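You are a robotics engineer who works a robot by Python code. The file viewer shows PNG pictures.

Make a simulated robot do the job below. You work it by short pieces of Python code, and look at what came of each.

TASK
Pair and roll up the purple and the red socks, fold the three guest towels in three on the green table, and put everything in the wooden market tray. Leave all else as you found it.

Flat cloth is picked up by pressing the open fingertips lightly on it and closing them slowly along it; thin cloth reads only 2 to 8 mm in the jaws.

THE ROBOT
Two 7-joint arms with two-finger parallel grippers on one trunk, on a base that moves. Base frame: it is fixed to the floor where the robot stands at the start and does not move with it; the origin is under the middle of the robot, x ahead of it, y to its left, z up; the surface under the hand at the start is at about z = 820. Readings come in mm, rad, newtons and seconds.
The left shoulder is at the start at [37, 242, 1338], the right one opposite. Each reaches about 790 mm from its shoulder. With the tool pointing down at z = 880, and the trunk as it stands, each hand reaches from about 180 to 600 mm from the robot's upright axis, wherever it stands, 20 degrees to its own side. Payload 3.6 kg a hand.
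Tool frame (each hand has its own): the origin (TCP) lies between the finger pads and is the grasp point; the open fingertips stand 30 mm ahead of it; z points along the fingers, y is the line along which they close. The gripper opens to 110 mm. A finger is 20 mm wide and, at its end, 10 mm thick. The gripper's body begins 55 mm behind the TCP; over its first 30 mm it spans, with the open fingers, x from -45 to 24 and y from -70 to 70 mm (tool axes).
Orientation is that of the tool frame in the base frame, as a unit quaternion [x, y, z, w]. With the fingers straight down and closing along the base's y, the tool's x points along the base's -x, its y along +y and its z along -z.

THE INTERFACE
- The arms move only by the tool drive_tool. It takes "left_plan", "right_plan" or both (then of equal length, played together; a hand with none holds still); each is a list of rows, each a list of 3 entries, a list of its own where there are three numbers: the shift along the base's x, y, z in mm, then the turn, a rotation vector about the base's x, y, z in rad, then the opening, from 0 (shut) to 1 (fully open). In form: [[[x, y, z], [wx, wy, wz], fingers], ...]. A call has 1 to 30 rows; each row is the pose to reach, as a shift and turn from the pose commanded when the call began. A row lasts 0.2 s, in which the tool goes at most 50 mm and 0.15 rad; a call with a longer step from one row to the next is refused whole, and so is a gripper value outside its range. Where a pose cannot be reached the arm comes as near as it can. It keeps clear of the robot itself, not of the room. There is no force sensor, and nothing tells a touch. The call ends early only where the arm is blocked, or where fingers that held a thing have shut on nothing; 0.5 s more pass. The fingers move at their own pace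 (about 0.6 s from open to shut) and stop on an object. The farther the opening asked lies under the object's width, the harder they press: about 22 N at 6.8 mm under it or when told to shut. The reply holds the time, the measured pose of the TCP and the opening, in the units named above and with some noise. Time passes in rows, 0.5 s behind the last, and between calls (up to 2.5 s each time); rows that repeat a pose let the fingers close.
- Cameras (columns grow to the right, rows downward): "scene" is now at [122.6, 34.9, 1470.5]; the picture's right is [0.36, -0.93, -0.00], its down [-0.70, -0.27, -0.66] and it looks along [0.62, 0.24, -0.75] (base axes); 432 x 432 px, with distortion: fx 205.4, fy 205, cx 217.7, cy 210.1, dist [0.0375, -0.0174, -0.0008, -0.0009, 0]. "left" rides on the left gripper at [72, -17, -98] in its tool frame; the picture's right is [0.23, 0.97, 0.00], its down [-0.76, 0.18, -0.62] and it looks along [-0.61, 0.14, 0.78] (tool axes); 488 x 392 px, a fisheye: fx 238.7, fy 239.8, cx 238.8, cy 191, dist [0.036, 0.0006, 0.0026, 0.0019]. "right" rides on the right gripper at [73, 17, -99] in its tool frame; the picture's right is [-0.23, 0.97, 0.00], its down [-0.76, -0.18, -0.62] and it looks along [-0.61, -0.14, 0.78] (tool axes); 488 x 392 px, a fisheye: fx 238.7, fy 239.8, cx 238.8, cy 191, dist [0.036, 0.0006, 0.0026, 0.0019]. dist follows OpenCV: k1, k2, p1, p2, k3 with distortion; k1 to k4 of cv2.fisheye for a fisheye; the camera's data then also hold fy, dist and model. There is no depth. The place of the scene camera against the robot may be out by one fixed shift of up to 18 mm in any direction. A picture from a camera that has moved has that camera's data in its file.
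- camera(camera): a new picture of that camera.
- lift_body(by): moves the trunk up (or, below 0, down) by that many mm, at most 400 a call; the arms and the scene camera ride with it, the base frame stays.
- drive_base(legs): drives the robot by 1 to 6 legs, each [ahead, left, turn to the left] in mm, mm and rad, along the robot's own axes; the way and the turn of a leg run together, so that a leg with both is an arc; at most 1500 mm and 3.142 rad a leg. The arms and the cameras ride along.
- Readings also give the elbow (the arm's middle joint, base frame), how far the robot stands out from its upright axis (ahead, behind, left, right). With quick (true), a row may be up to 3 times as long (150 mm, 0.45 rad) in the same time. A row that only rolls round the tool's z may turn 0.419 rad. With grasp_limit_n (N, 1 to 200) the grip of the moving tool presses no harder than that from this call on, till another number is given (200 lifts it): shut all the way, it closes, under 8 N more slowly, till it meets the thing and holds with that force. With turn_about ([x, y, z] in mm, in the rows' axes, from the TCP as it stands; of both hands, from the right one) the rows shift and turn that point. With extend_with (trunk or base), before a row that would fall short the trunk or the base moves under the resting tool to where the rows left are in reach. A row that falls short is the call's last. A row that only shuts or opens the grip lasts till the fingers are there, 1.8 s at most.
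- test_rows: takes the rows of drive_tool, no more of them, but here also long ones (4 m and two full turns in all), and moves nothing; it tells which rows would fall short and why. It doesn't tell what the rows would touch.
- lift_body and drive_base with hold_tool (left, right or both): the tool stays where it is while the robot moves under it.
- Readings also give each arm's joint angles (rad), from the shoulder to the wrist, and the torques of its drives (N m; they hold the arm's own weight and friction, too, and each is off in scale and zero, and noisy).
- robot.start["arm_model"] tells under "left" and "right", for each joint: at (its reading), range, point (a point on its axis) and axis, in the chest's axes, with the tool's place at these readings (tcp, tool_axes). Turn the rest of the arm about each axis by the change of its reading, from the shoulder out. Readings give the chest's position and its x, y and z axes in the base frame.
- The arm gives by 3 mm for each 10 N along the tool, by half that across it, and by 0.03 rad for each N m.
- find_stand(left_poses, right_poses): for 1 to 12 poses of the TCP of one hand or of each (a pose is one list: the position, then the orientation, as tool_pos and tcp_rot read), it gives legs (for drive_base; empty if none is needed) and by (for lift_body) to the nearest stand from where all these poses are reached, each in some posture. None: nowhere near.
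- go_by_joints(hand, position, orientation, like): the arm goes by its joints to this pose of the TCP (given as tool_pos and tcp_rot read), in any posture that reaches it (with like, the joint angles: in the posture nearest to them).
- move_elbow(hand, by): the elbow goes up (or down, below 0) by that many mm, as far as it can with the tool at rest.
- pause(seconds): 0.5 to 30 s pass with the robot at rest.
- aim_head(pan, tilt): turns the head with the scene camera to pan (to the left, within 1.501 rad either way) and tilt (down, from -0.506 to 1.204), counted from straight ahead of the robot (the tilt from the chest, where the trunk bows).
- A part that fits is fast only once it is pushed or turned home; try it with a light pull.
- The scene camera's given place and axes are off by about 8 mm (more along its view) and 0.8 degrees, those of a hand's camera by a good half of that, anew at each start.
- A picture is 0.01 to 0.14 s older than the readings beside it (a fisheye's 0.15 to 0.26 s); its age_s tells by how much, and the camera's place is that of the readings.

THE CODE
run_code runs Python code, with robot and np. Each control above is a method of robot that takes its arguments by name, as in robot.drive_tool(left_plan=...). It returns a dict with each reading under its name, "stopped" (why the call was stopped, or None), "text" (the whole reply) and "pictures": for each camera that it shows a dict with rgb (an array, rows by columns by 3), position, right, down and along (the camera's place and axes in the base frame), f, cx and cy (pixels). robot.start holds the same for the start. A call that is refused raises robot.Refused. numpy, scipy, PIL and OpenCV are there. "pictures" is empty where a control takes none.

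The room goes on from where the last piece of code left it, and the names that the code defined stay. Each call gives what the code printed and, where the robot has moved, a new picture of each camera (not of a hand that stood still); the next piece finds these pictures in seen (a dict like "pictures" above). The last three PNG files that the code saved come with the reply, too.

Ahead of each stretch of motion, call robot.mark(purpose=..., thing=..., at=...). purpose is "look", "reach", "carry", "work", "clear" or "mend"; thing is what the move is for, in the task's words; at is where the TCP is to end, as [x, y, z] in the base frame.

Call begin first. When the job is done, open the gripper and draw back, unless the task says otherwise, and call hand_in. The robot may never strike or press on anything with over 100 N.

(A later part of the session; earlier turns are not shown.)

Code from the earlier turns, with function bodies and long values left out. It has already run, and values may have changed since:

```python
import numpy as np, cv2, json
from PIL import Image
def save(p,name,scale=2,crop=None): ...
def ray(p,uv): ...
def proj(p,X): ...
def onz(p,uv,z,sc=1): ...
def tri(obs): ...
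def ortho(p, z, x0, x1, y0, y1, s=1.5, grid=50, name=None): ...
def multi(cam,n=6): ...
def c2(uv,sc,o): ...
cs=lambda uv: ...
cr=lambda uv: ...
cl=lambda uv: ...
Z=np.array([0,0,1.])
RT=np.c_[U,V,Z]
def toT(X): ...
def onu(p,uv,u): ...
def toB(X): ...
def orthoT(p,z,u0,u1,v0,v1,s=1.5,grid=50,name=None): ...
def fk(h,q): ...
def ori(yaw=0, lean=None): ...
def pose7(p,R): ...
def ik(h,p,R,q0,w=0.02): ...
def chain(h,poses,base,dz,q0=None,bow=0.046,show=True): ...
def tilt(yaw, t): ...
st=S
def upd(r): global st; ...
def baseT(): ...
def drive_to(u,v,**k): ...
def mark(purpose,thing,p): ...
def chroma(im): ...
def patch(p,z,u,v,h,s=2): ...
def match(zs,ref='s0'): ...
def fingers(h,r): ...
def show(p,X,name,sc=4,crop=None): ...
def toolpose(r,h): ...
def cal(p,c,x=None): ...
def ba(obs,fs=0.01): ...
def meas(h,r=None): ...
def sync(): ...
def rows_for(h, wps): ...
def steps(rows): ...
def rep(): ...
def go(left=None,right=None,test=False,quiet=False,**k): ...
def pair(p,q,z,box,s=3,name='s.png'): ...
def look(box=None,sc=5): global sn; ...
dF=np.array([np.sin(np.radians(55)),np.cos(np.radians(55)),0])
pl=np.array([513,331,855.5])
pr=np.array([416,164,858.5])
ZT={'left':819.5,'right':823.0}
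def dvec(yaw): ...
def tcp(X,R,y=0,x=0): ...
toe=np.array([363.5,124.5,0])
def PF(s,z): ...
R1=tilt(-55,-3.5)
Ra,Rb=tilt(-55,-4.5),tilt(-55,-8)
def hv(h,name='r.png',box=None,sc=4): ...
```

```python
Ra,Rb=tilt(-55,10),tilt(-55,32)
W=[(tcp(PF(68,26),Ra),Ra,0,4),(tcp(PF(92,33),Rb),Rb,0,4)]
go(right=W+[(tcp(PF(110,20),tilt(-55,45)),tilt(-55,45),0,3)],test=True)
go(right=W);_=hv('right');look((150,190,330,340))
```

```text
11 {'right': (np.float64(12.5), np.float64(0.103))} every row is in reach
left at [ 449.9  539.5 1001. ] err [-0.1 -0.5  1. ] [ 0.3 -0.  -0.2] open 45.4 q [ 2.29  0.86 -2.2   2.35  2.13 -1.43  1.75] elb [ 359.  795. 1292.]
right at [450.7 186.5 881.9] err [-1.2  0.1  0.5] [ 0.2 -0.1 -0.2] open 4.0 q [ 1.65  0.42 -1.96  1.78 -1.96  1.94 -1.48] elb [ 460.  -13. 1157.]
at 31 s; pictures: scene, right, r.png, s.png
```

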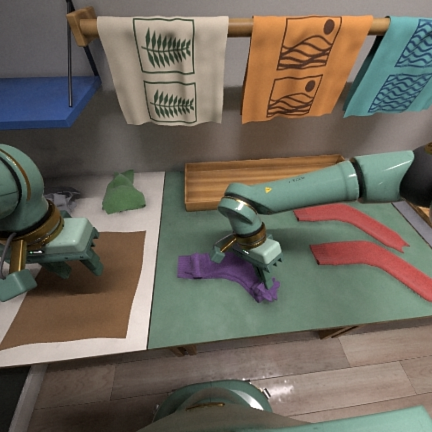

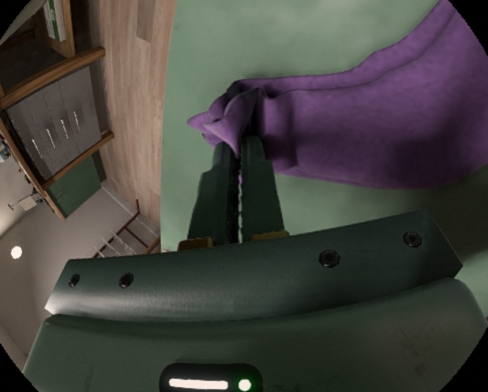

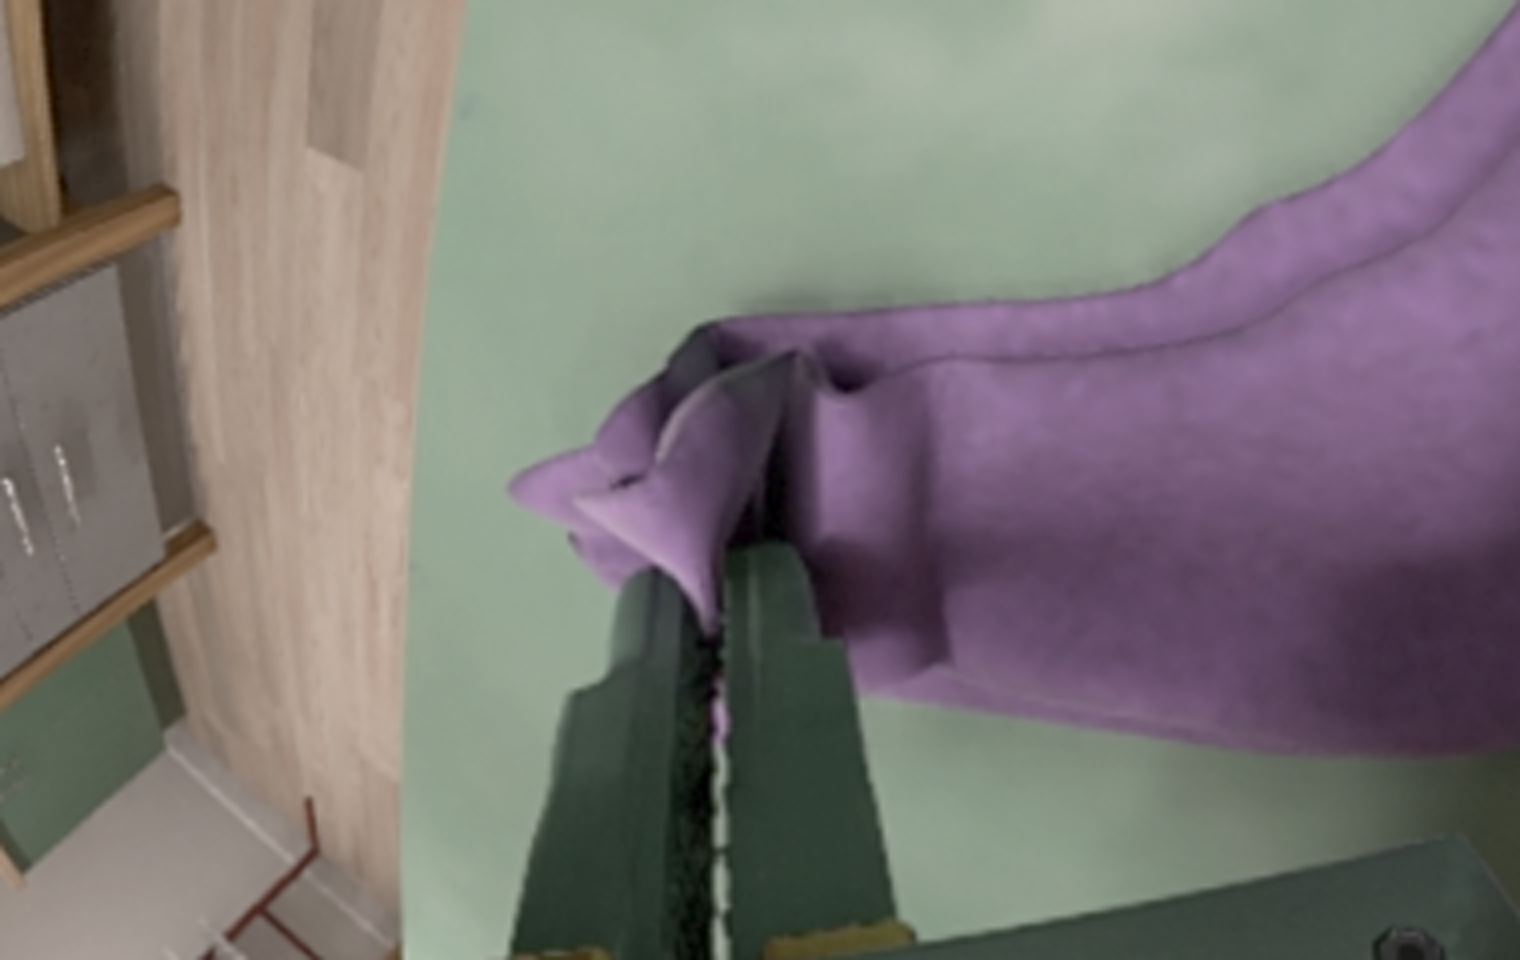

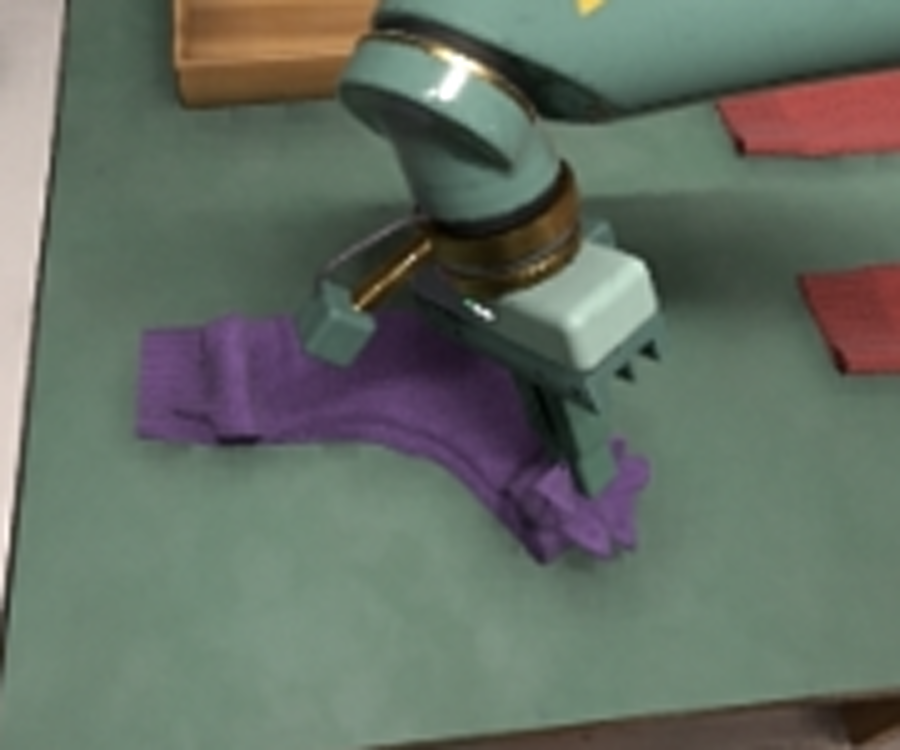

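```python
Rc=tilt(-55,48)
X=PF(124,20)
go(right=[(tcp(PF(112,30),tilt(-55,43)),tilt(-55,43),0,2),(tcp(X,Rc),Rc,0,3),(tcp(X,Rc,8),Rc,22,2),(tcp(X+20*dF+[0,0,24],Rc,8),Rc,26,3)])
_=hv('right');look((150,190,330,340))
```

```text
left at [ 449.9  539.7 1000.8] err [-0.1 -0.3  0.8] [ 0.3 -0.  -0.2] open 45.4 q [ 2.29  0.86 -2.2   2.35  2.13 -1.43  1.75] elb [ 359.  795. 1292.]
right at [494.5 217.2 893.4] err [-0.9  0.4  0.4] [-0.1  0.1 -0.3] open 26.1 q [ 1.7   0.1  -2.13  1.27 -1.82  2.23 -1.91] elb [ 478.   84. 1164.]
at 34 s; pictures: scene, right, r.png, s.png
```

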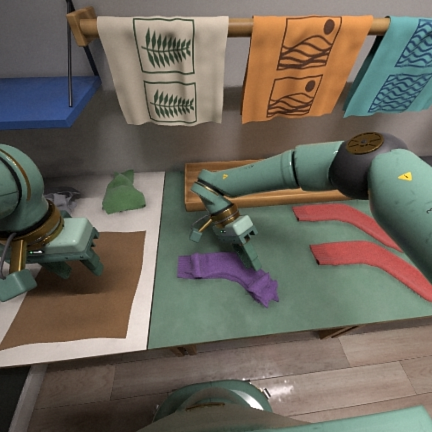

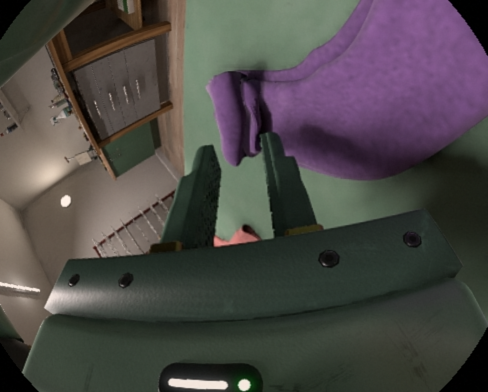

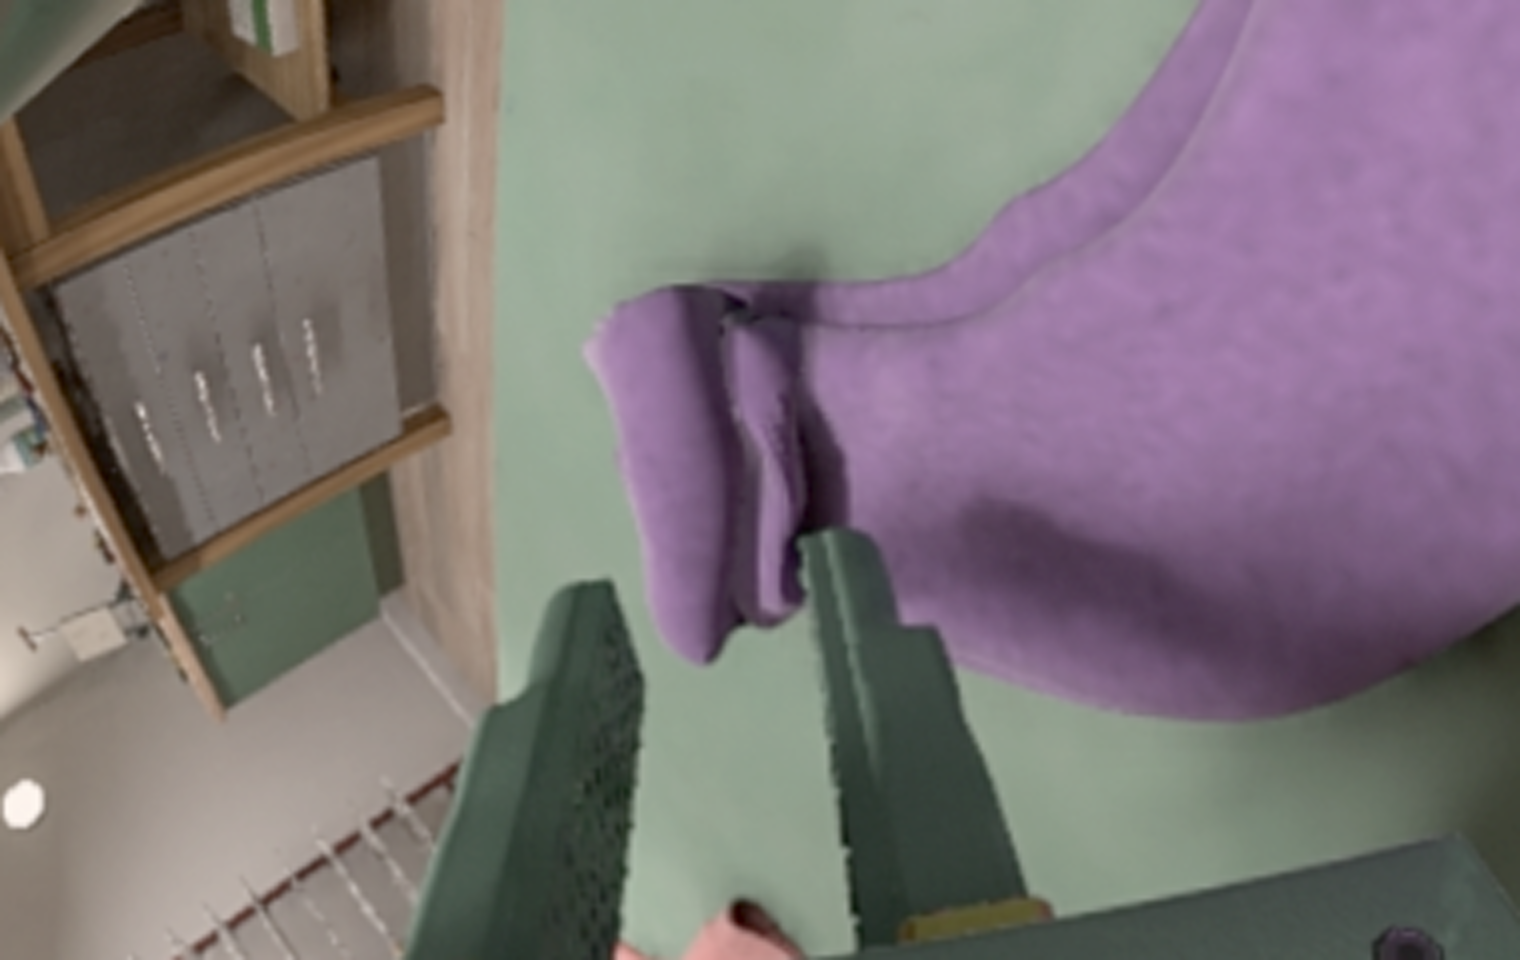

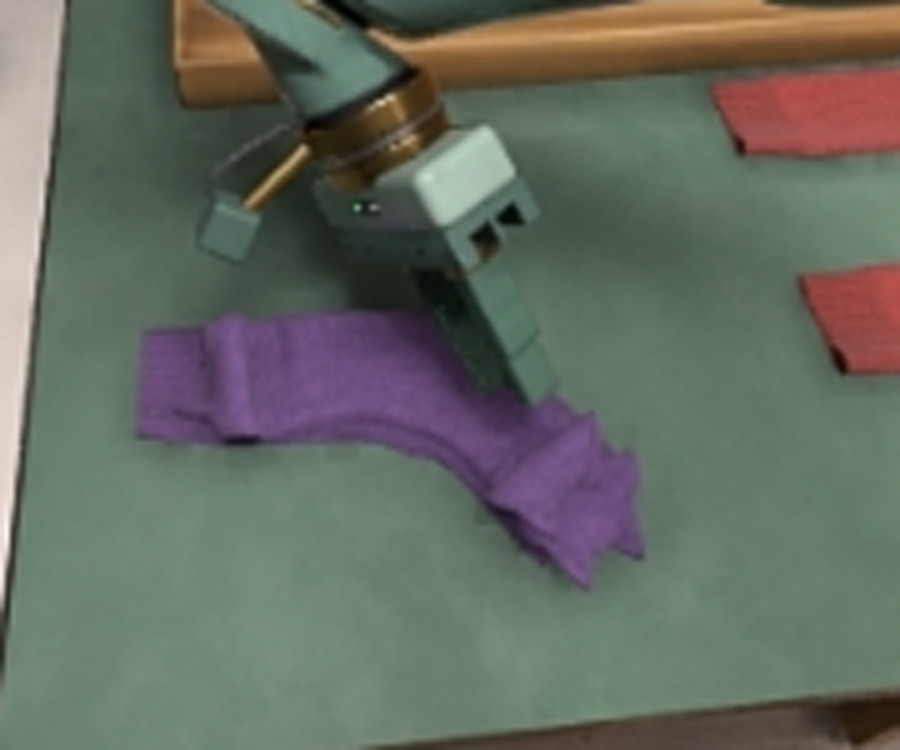

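```python
def orthoD(p,z,org,yaw,s0,s1,w=70,s=5,grid=20):
    # picture: right = rolling direction d, up = far side
    d=dvec(yaw);n=np.cross(Z,d);n=-n  # far side
    ss=s0+np.arange(int((s1-s0)*s))/s;tt=w-np.arange(int(2*w*s))/s
    A,B=np.meshgrid(s1+s0-ss,tt)
    X=np.array([org[0],org[1],z])+A.reshape(-1,1)*d+B.reshape(-1,1)*n
    uv=proj(p,toB(X)).astype(np.float32)
    im=cv2.remap(np.ascontiguousarray(p['rgb']),uv[:,0].reshape(A.shape),uv[:,1].reshape(A.shape),cv2.INTER_CUBIC)
    im=(255*(im/255.)**0.7).astype(np.uint8);o=im.copy()
    for x in range(int(np.ceil(s0/grid))*grid,int(s1)+1,grid): c=int((s1-x)*s);cv2.line(o,(c,0),(c,im.shape[0]),(255,255,255),1);cv2.putText(im,str(x),(c+2,12),0,0.45,(255,255,0),1);cv2.putText(o,str(x),(c+2,12),0,0.45,(255,255,0),1)
    for y in range(-int(w//grid)*grid,int(w)+1,grid): r=int((w-y)*s);cv2.line(o,(0,r),(im.shape[1],r),(255,255,255),1);cv2.putText(im,str(y),(2,r-2),0,0.45,(255,255,0),1);cv2.putText(o,str(y),(2,r-2),0,0.45,(255,255,0),1)
    return cv2.addWeighted(im,0.78,o,0.22,0)
def tops(z,org,yaw,s0,s1,cams='slr',name='s.png',s=4,w=70):
    ims=[orthoD(cal(multi({'s':'scene','l':'left','r':'right'}[c],6 if c=='s' else 3),c),z,org,yaw,s0,s1,w=w,s=s) for c in cams]
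    Image.fromarray(np.vstack(ims) if len(ims)<3 else np.vstack([np.hstack(ims[:2]),np.hstack([ims[2],ims[2]*0])])).save(name)
tops(838,toe,-55,20,220)
save(multi('left',6),'l.png',9,(0,20,140,150))
```

```text
at 34 s; pictures: s.png, l.png
```

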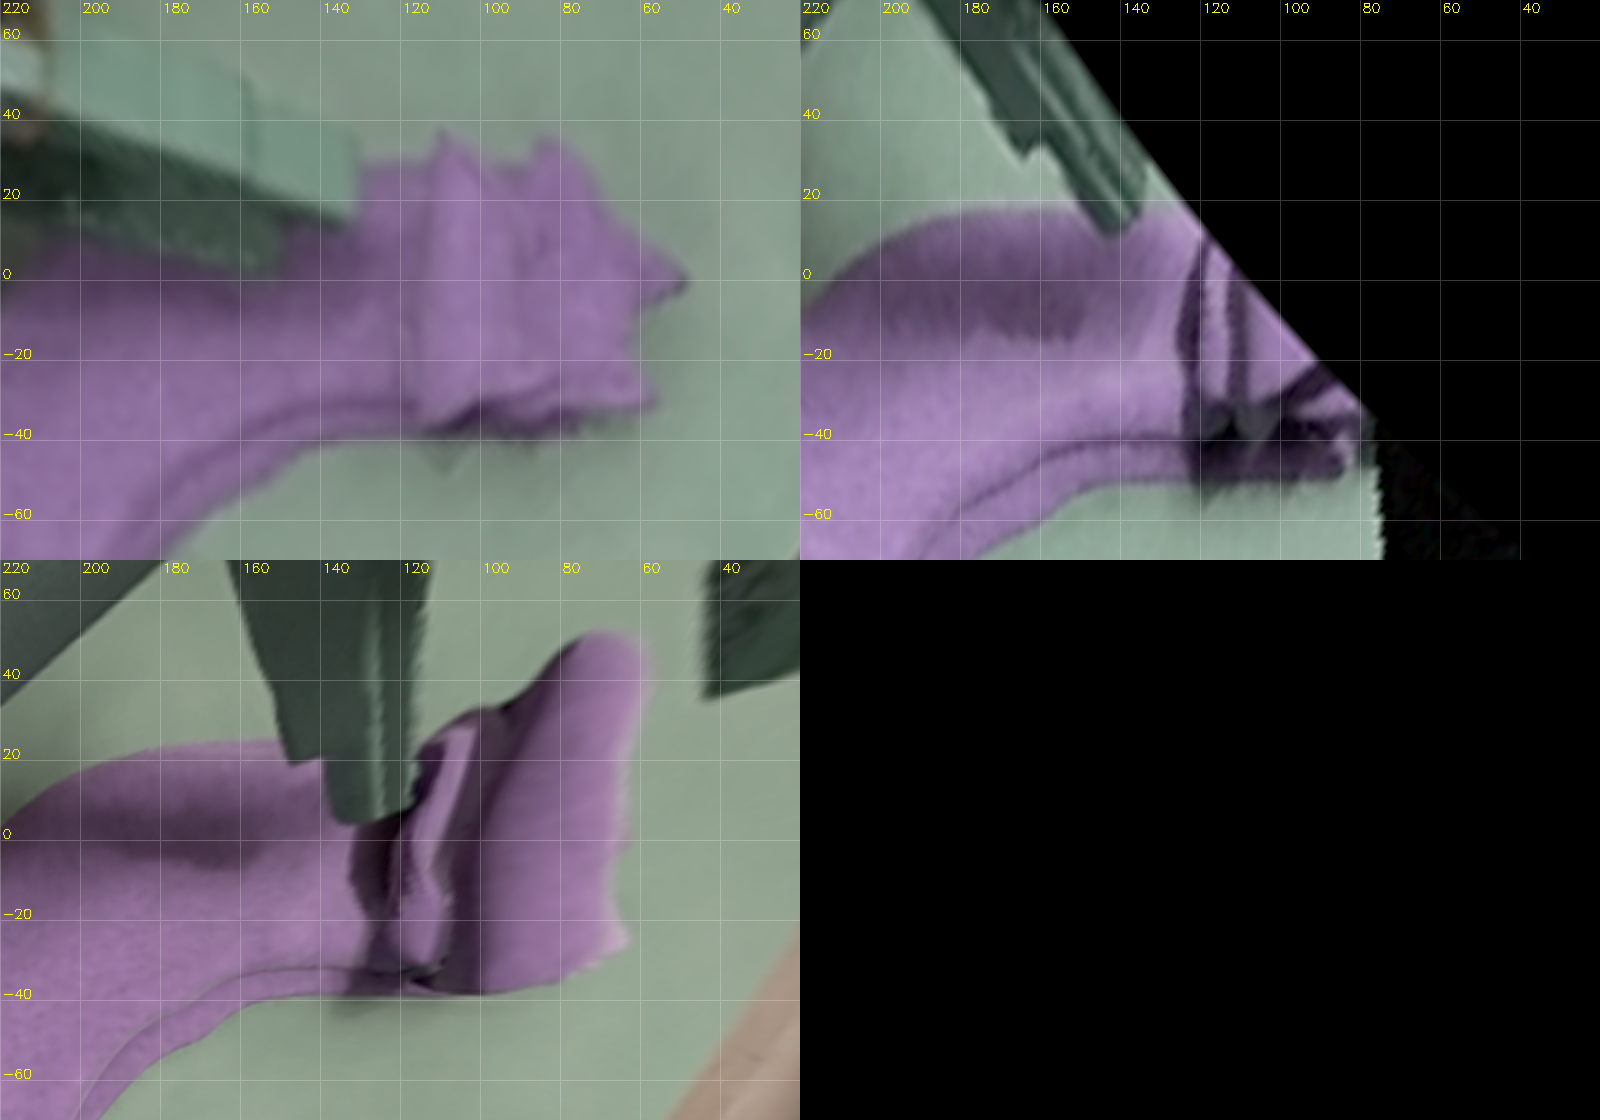

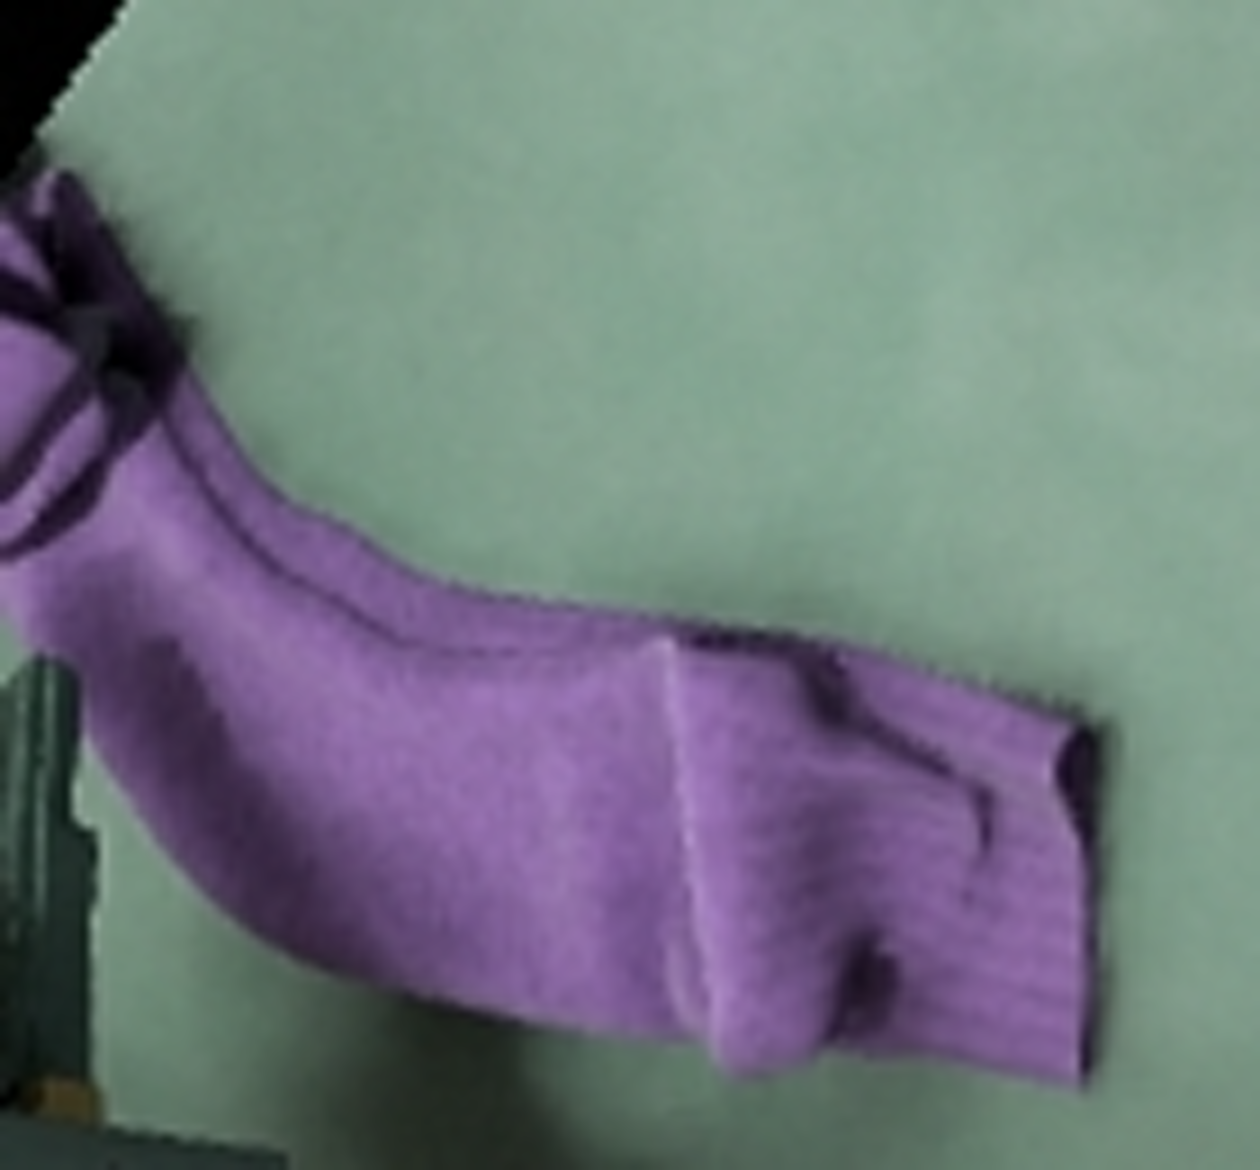

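```python
def tiltx(yaw,t):
    # closing line along the roll's axis, camera on the leading side; t>0: wrist leans ahead along d
    return ori(yaw-90,np.cross(Z,dvec(yaw))*t)
def chain(h,poses,q0=None,show=True):
    c=toT(st['chest position']);C=RT.T@np.array(st['chest axes']).T
    q=np.array(st[h+'_joint angles'] if q0 is None else q0)
    for p,R in poses:
        for k in range(3): q,ep,er=ik(h,C.T@(np.array(p)-c),C.T@R,q)
        if show: print(h[0],np.round(p),q.round(2),'err',round(ep,1),round(er,1),'elbow',(C@fk(h,q)[2][3]+c).round())
    return q
def ctr(X,R,past=8): return np.array(X,float)-R@np.array([0,0,30.-past])
seq=[(ctr(PF(100,60),tiltx(-55,0)),tiltx(-55,0)),(ctr(PF(100,16),tiltx(-55,-30)),tiltx(-55,-30)),(ctr(PF(100,16),tiltx(-55,-55)),tiltx(-55,-55)),(ctr(PF(120,20),tiltx(-55,0)),tiltx(-55,0)),(ctr(PF(140,20),tiltx(-55,50)),tiltx(-55,50))]
seq+=[(ctr([516,v,845],tiltx(0,t)),tiltx(0,t)) for v,t in((250,0),(250,-55),(300,0),(300,50),(370,50))]
chain('right',seq)
for k in(2,4): go(right=[(p,R,80,5) for p,R in seq[:k+1]],test=True)
print();chain('left',[(ctr([516,v,845],tiltx(0,t)),tiltx(0,t)) for v,t in((400,0),(370,50),(250,50),(250,0),(250,-40))])
print();chain('left',[(ctr([516,v,845],ori(y,[-t,0,0])),ori(y,[-t,0,0])) for v,t,y in((400,0,40),(370,58,90),(250,58,90),(250,0,90))])
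```

```text
r [445. 182. 905.] [ 1.2   0.75 -1.35  2.26 -2.67  2.1   0.12] err 0.0 0.0 elbow [ 385. -100. 1069.]
r [436. 176. 858.] [ 1.36  1.03 -1.86  2.42 -2.84  1.18  0.69] err 8.7 5.4 elbow [ 337. -162. 1114.]
r [431. 172. 852.] [-0.44  0.09  0.01  2.42 -2.84  1.18 -0.96] err 1.5 0.9 elbow [ 17.  62. 912.]
r [462. 193. 865.] [ 1.02  0.67 -1.25  2.14 -2.84  2.14 -0.01] err 0.0 0.0 elbow [ 373.  -81. 1025.]
r [492. 214. 857.] [ 1.4   0.15 -1.78  1.16 -2.49  2.66 -0.62] err 0.0 0.0 elbow [ 461.   74. 1084.]
r [516. 250. 867.] [ 1.26  0.47 -1.45  1.86 -2.62  1.94 -0.85] err 0.0 0.0 elbow [ 429.  -26. 1062.]
r [516. 232. 858.] [ 0.54  0.69 -0.7   1.82 -1.93  1.26 -1.4 ] err 0.0 0.0 elbow [282. -94. 962.]
r [516. 300. 867.] [ 1.24  0.32 -1.43  1.76 -2.68  2.   -0.84] err 0.0 0.0 elbow [ 440.   21. 1051.]
r [516. 317. 859.] [ 1.52 -0.33 -2.1   1.03 -2.63  2.52 -1.16] err 0.0 0.0 elbow [ 444.  217. 1116.]
r [516. 387. 859.] [ 1.44 -0.38 -1.92  0.96 -2.84  2.58 -1.23] err 24.2 6.9 elbow [ 432.  232. 1102.]
15 {'right': (np.float64(17.5), np.float64(0.496))} right hand would fall short: row 10, 11, 12, 13, 14, 15 (row 10: joint 5 at its end (1 is at the shoulder); short by 9.0 mm and 0.14 rad; another posture of the arm reaches the last pose; with extend_with the robot looks for a place from which the rows are in reach)
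25 {'right': (np.float64(17.5), np.float64(0.496))} right hand would fall short: row 10, 11, 12, 13, 14, 15, 16, 17, 18 (row 10: joint 5 at its end (1 is at the shoulder); short by 9.0 mm and 0.14 rad; another posture of the arm reaches the last pose; with extend_with the robot looks for a place from which the rows are in reach)

l [516. 400. 867.] [ 1.73  0.35 -2.01  1.83  1.85 -1.35  0.3 ] err 0.0 0.0 elbow [ 467.  658. 1179.]
l [516. 387. 859.] [ 1.21  0.77 -1.59  1.85  1.9  -0.68 -0.66] err 0.0 0.0 elbow [ 377.  771. 1067.]
l [516. 267. 859.] [ 1.23  0.43 -1.62  1.71  1.6  -0.65 -0.29] err 0.0 0.0 elbow [ 425.  679. 1046.]
l [516. 250. 867.] [ 1.69 -0.11 -1.97  1.41  2.   -1.39  0.34] err 0.0 0.0 elbow [ 472.  514. 1167.]
l [516. 236. 862.] [ 1.26 -0.38 -1.57  0.96  2.16 -2.76  0.95] err 27.6 6.9 elbow [ 416.  431. 1065.]

l [516. 400. 867.] [ 1.89  0.27 -2.21  1.83  1.9  -1.13  2.51] err 0.0 0.0 elbow [ 470.  634. 1221.]
l [516. 389. 857.] [ 1.23  0.79 -1.69  1.8   2.26 -0.53  2.05] err 0.0 0.0 elbow [ 375.  776. 1071.]
l [516. 269. 857.] [ 1.42  0.42 -1.94  1.68  2.13 -0.23  2.24] err 0.0 0.0 elbow [ 444.  678. 1089.]
l [516. 250. 867.] [ 2.07 -0.38 -2.49  1.41  2.6  -0.81  2.98] err 3.2 2.0 elbow [ 438.  442. 1264.]
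at 34 s; pictures: scene
```

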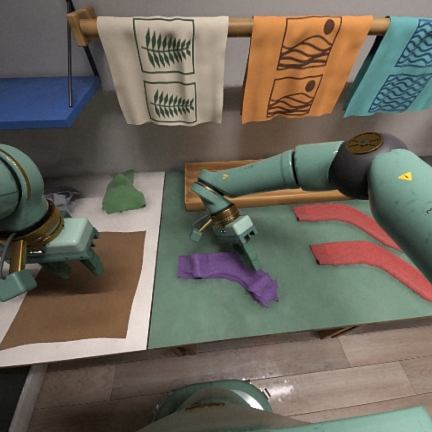

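```python
nF=np.cross(dF,Z)   # far side of the foot
def PF(s,z,t=-3): return toe+s*dF+t*nF+[0,0,ZT['right']+z]
R1=tilt(-55,-14);o=50
W=[(tcp(PF(128,52),tilt(-55,15),o/2),tilt(-55,15),o,5),(tcp(PF(106,42),R1,o/2),R1,o,5)]
go(right=W+[(tcp(PF(105,11),tilt(-55,-21),8),tilt(-55,-21),o,4)],test=True)
go(right=W);p=hv('right')
Image.fromarray(np.hstack([orthoD(p,826,toe,-55,20,200,s=4),orthoD(p,848,toe,-55,20,200,s=4)])).save('s.png')
```

```text
14 {'right': (np.float64(13.6), np.float64(0.151))} every row is in reach
Traceback (most recent call last):
  File "code25", line 7, in <module>
    go(right=W);p=hv('right')
    ~~^^^^^^^^^
  File "code13", line 32, in go
    r=upd(robot.drive_tool(**a,**k))
          ~~~~~~~~~~~~~~~~^^^^^^^^^
Refused: row 4 steps farther than a row can; nothing moved
at 34 s; pictures: scene
```

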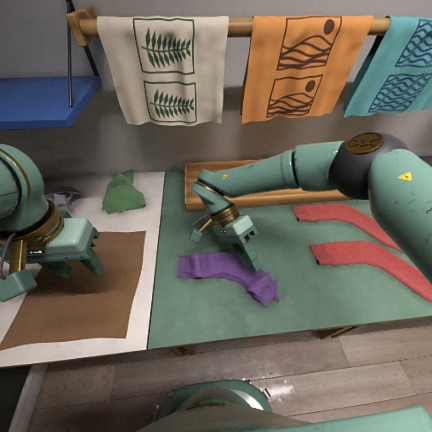

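```python
_go=go
def go(left=None,right=None,**k):
    for f in (1,1.12,1.25,1.4,1.6,1.8,2,2.5,3):
        sc=lambda W:None if not W else [(p,R,o,int(np.ceil(n*f-0.3))) for p,R,o,n in W]
        l,r=sc(left),sc(right)
        if all(steps(rows_for(h,w))[0]<=48 and steps(rows_for(h,w))[1]<=0.147 for h,w in(('left',l),('right',r)) if w): break
    return _go(l,r,**k)
go(right=W);p=hv('right')
Image.fromarray(np.hstack([orthoD(p,826,toe,-55,20,200,s=4),orthoD(p,848,toe,-55,20,200,s=4)])).save('s.png')
```

```text
left at [ 449.8  539.5 1000.9] err [-0.2 -0.5  0.9] [ 0.3 -0.  -0.2] open 45.4 q [ 2.29  0.86 -2.2   2.35  2.13 -1.43  1.75] elb [ 359.  795. 1292.]
right at [422.3 170.3 888.7] err [-0.5  0.6  0.6] [-0.   0.1 -0.1] open 50.1 q [ 1.56  0.9  -1.91  2.48 -2.65  1.48 -0.92] elb [ 377. -138. 1142.]
at 37 s; pictures: scene, right, r.png, s.png
```

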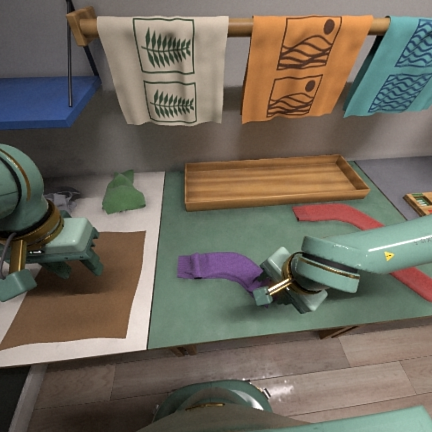

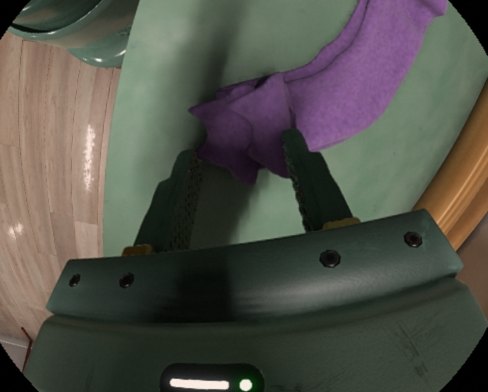

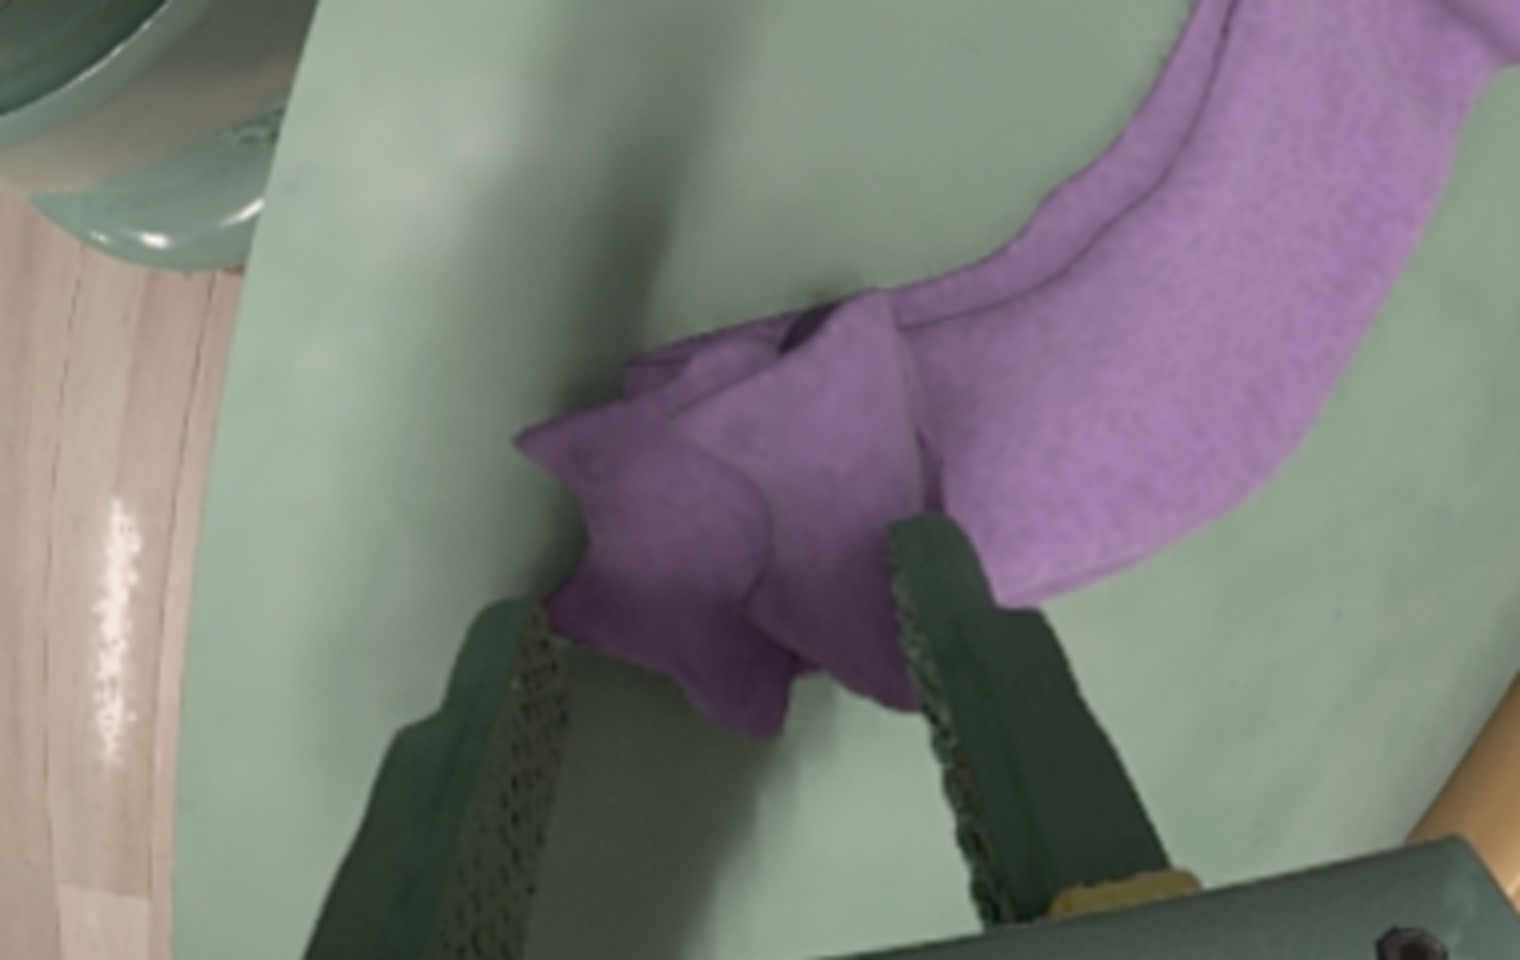

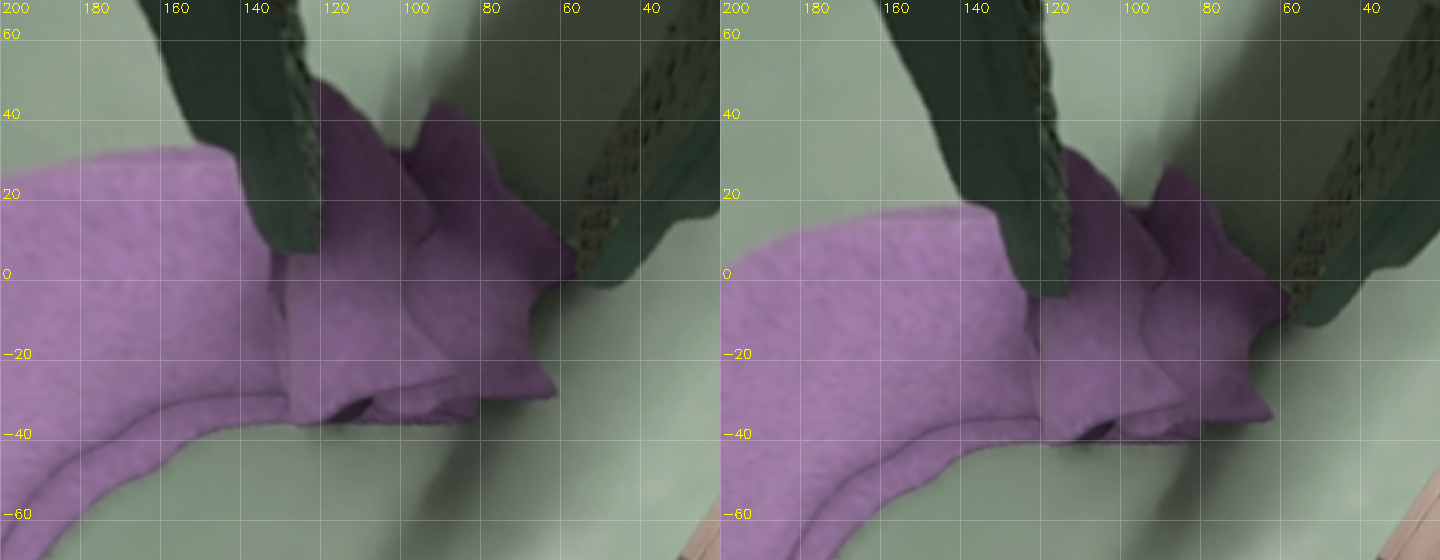

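```python
def F(s,z,t,o,n,cmd=None,yaw=-55,P=None):
    R=tilt(yaw,t);return (tcp((P or PF)(s,z),R,o/2),R,o if cmd is None else cmd,n)
go(right=[F(109,14.5,-13,54,4)]);_=hv('right','l.png')
go(right=[F(108,13,-18.5,30,4),F(107,11,-22,14,3),F(106,11,-22,10,2,0)]);_=hv('right')
```

```text
left at [ 449.7  539.5 1001. ] err [-0.3 -0.5  1. ] [ 0.3 -0.  -0.2] open 45.4 q [ 2.29  0.86 -2.2   2.35  2.13 -1.43  1.75] elb [ 359.  795. 1292.]
right at [423.1 170.4 861.8] err [-0.9 -0.1  1.1] [ 0.3 -0.1 -0. ] open 52.9 q [ 1.49  0.88 -1.94  2.42 -2.7   1.45 -0.91] elb [ 378. -133. 1127.]
left at [ 449.8  539.4 1001. ] err [-0.2 -0.6  1. ] [ 0.3 -0.  -0.2] open 45.4 q [ 2.29  0.86 -2.2   2.35  2.13 -1.43  1.75] elb [ 360.  795. 1291.]
right at [435.2 178.4 860.2] err [-0.4 -0.2  0.3] [-0.1  0.3  0. ] open 7.3 q [ 1.71  0.81 -2.24  2.44 -2.85  1.21 -0.58] elb [ 397. -120. 1167.]
at 48 s; pictures: scene, right, l.png, r.png
```

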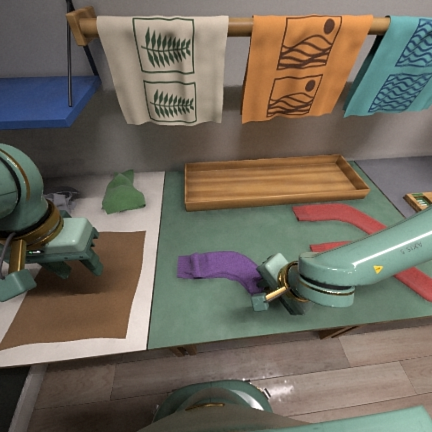

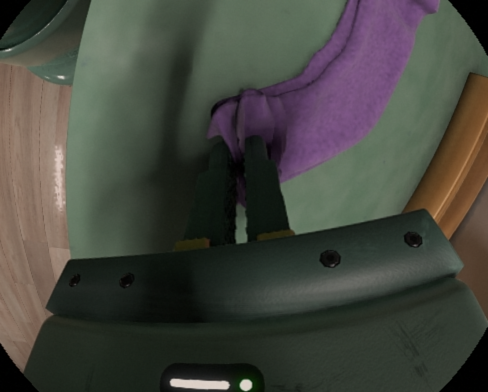

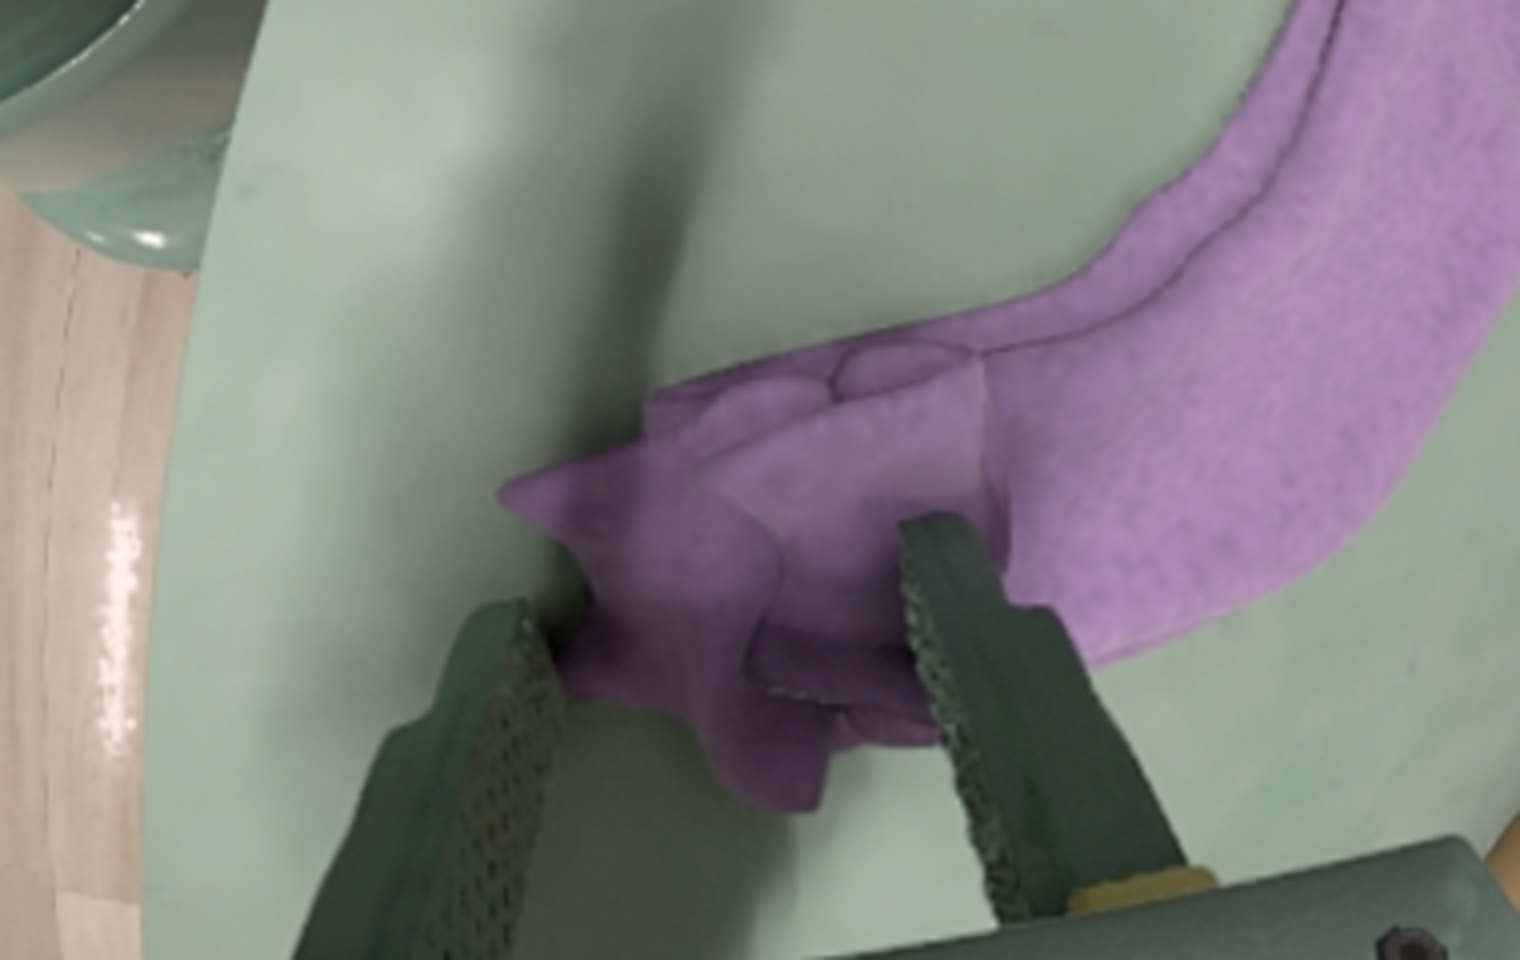

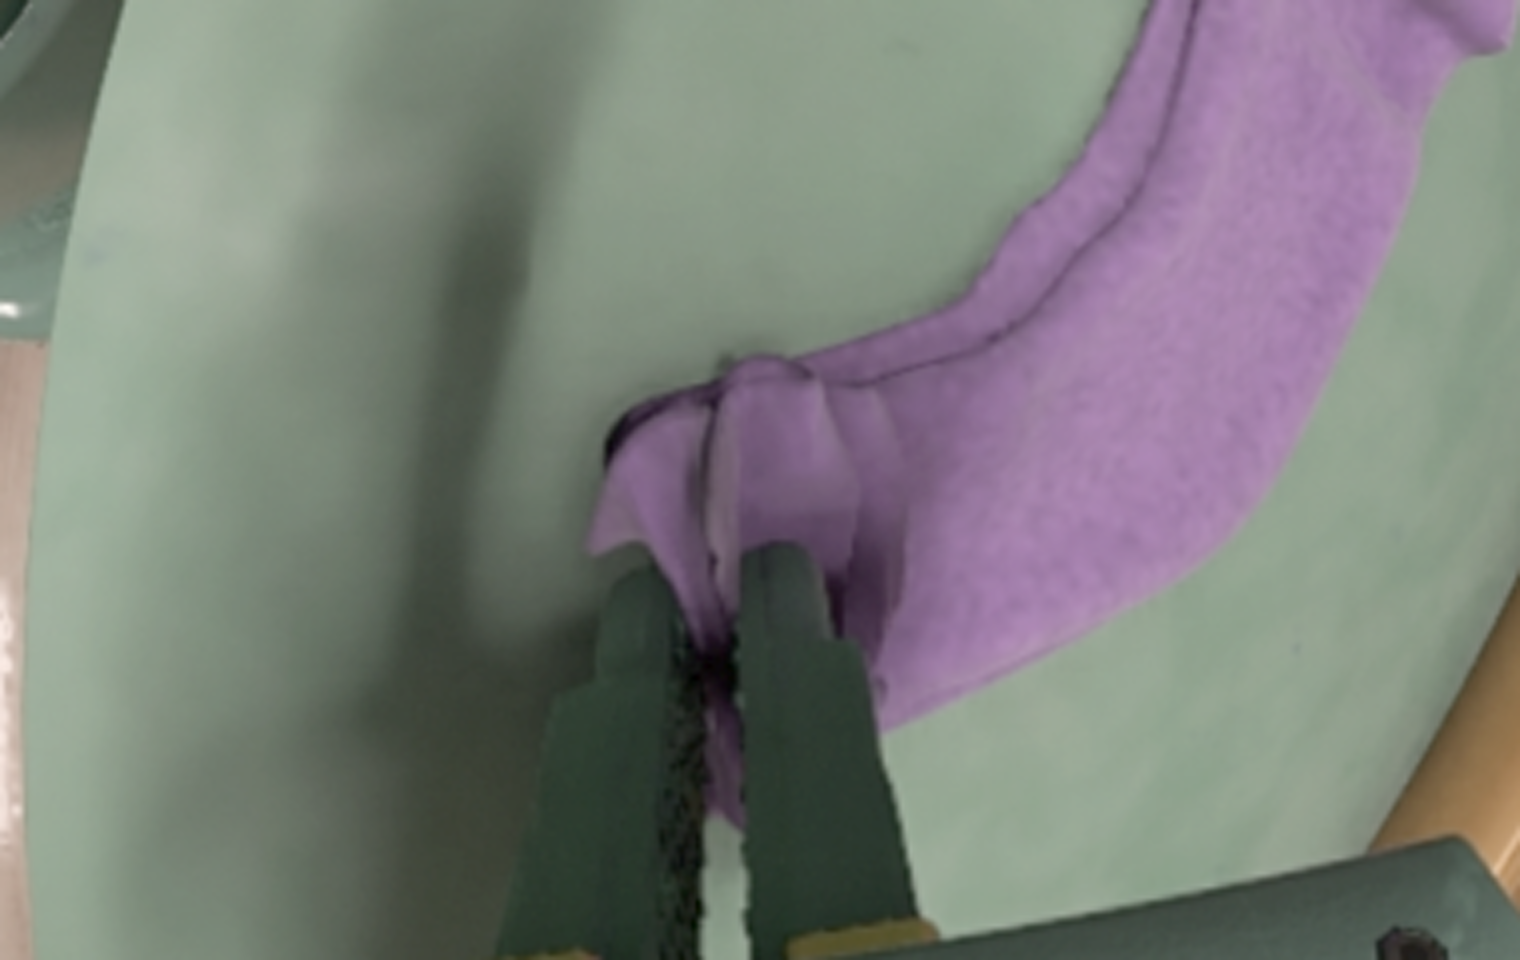

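```python
def G(s,z,t,n,o=0,y=0,yaw=-55,P=None):
    R=tilt(yaw,t);return (tcp((P or PF)(s,z),R,y),R,o,n)
go(right=[G(108,26,0,4),G(128,38,28,4)]);_=hv('right','l.png');look((150,190,330,340))
```

```text
left at [ 449.9  539.5 1001. ] err [-0.1 -0.5  1. ] [ 0.3 -0.  -0.2] open 45.4 q [ 2.29  0.86 -2.2   2.35  2.13 -1.43  1.75] elb [ 360.  795. 1292.]
right at [476.9 208.3 887.3] err [-1.2 -0.2 -0.2] [ 0.3 -0.1 -0.1] open 6.8 q [ 1.85  0.28 -2.18  1.7  -1.66  1.64 -1.44] elb [ 472.   27. 1212.]
at 57 s; pictures: scene, right, l.png, s.png
```

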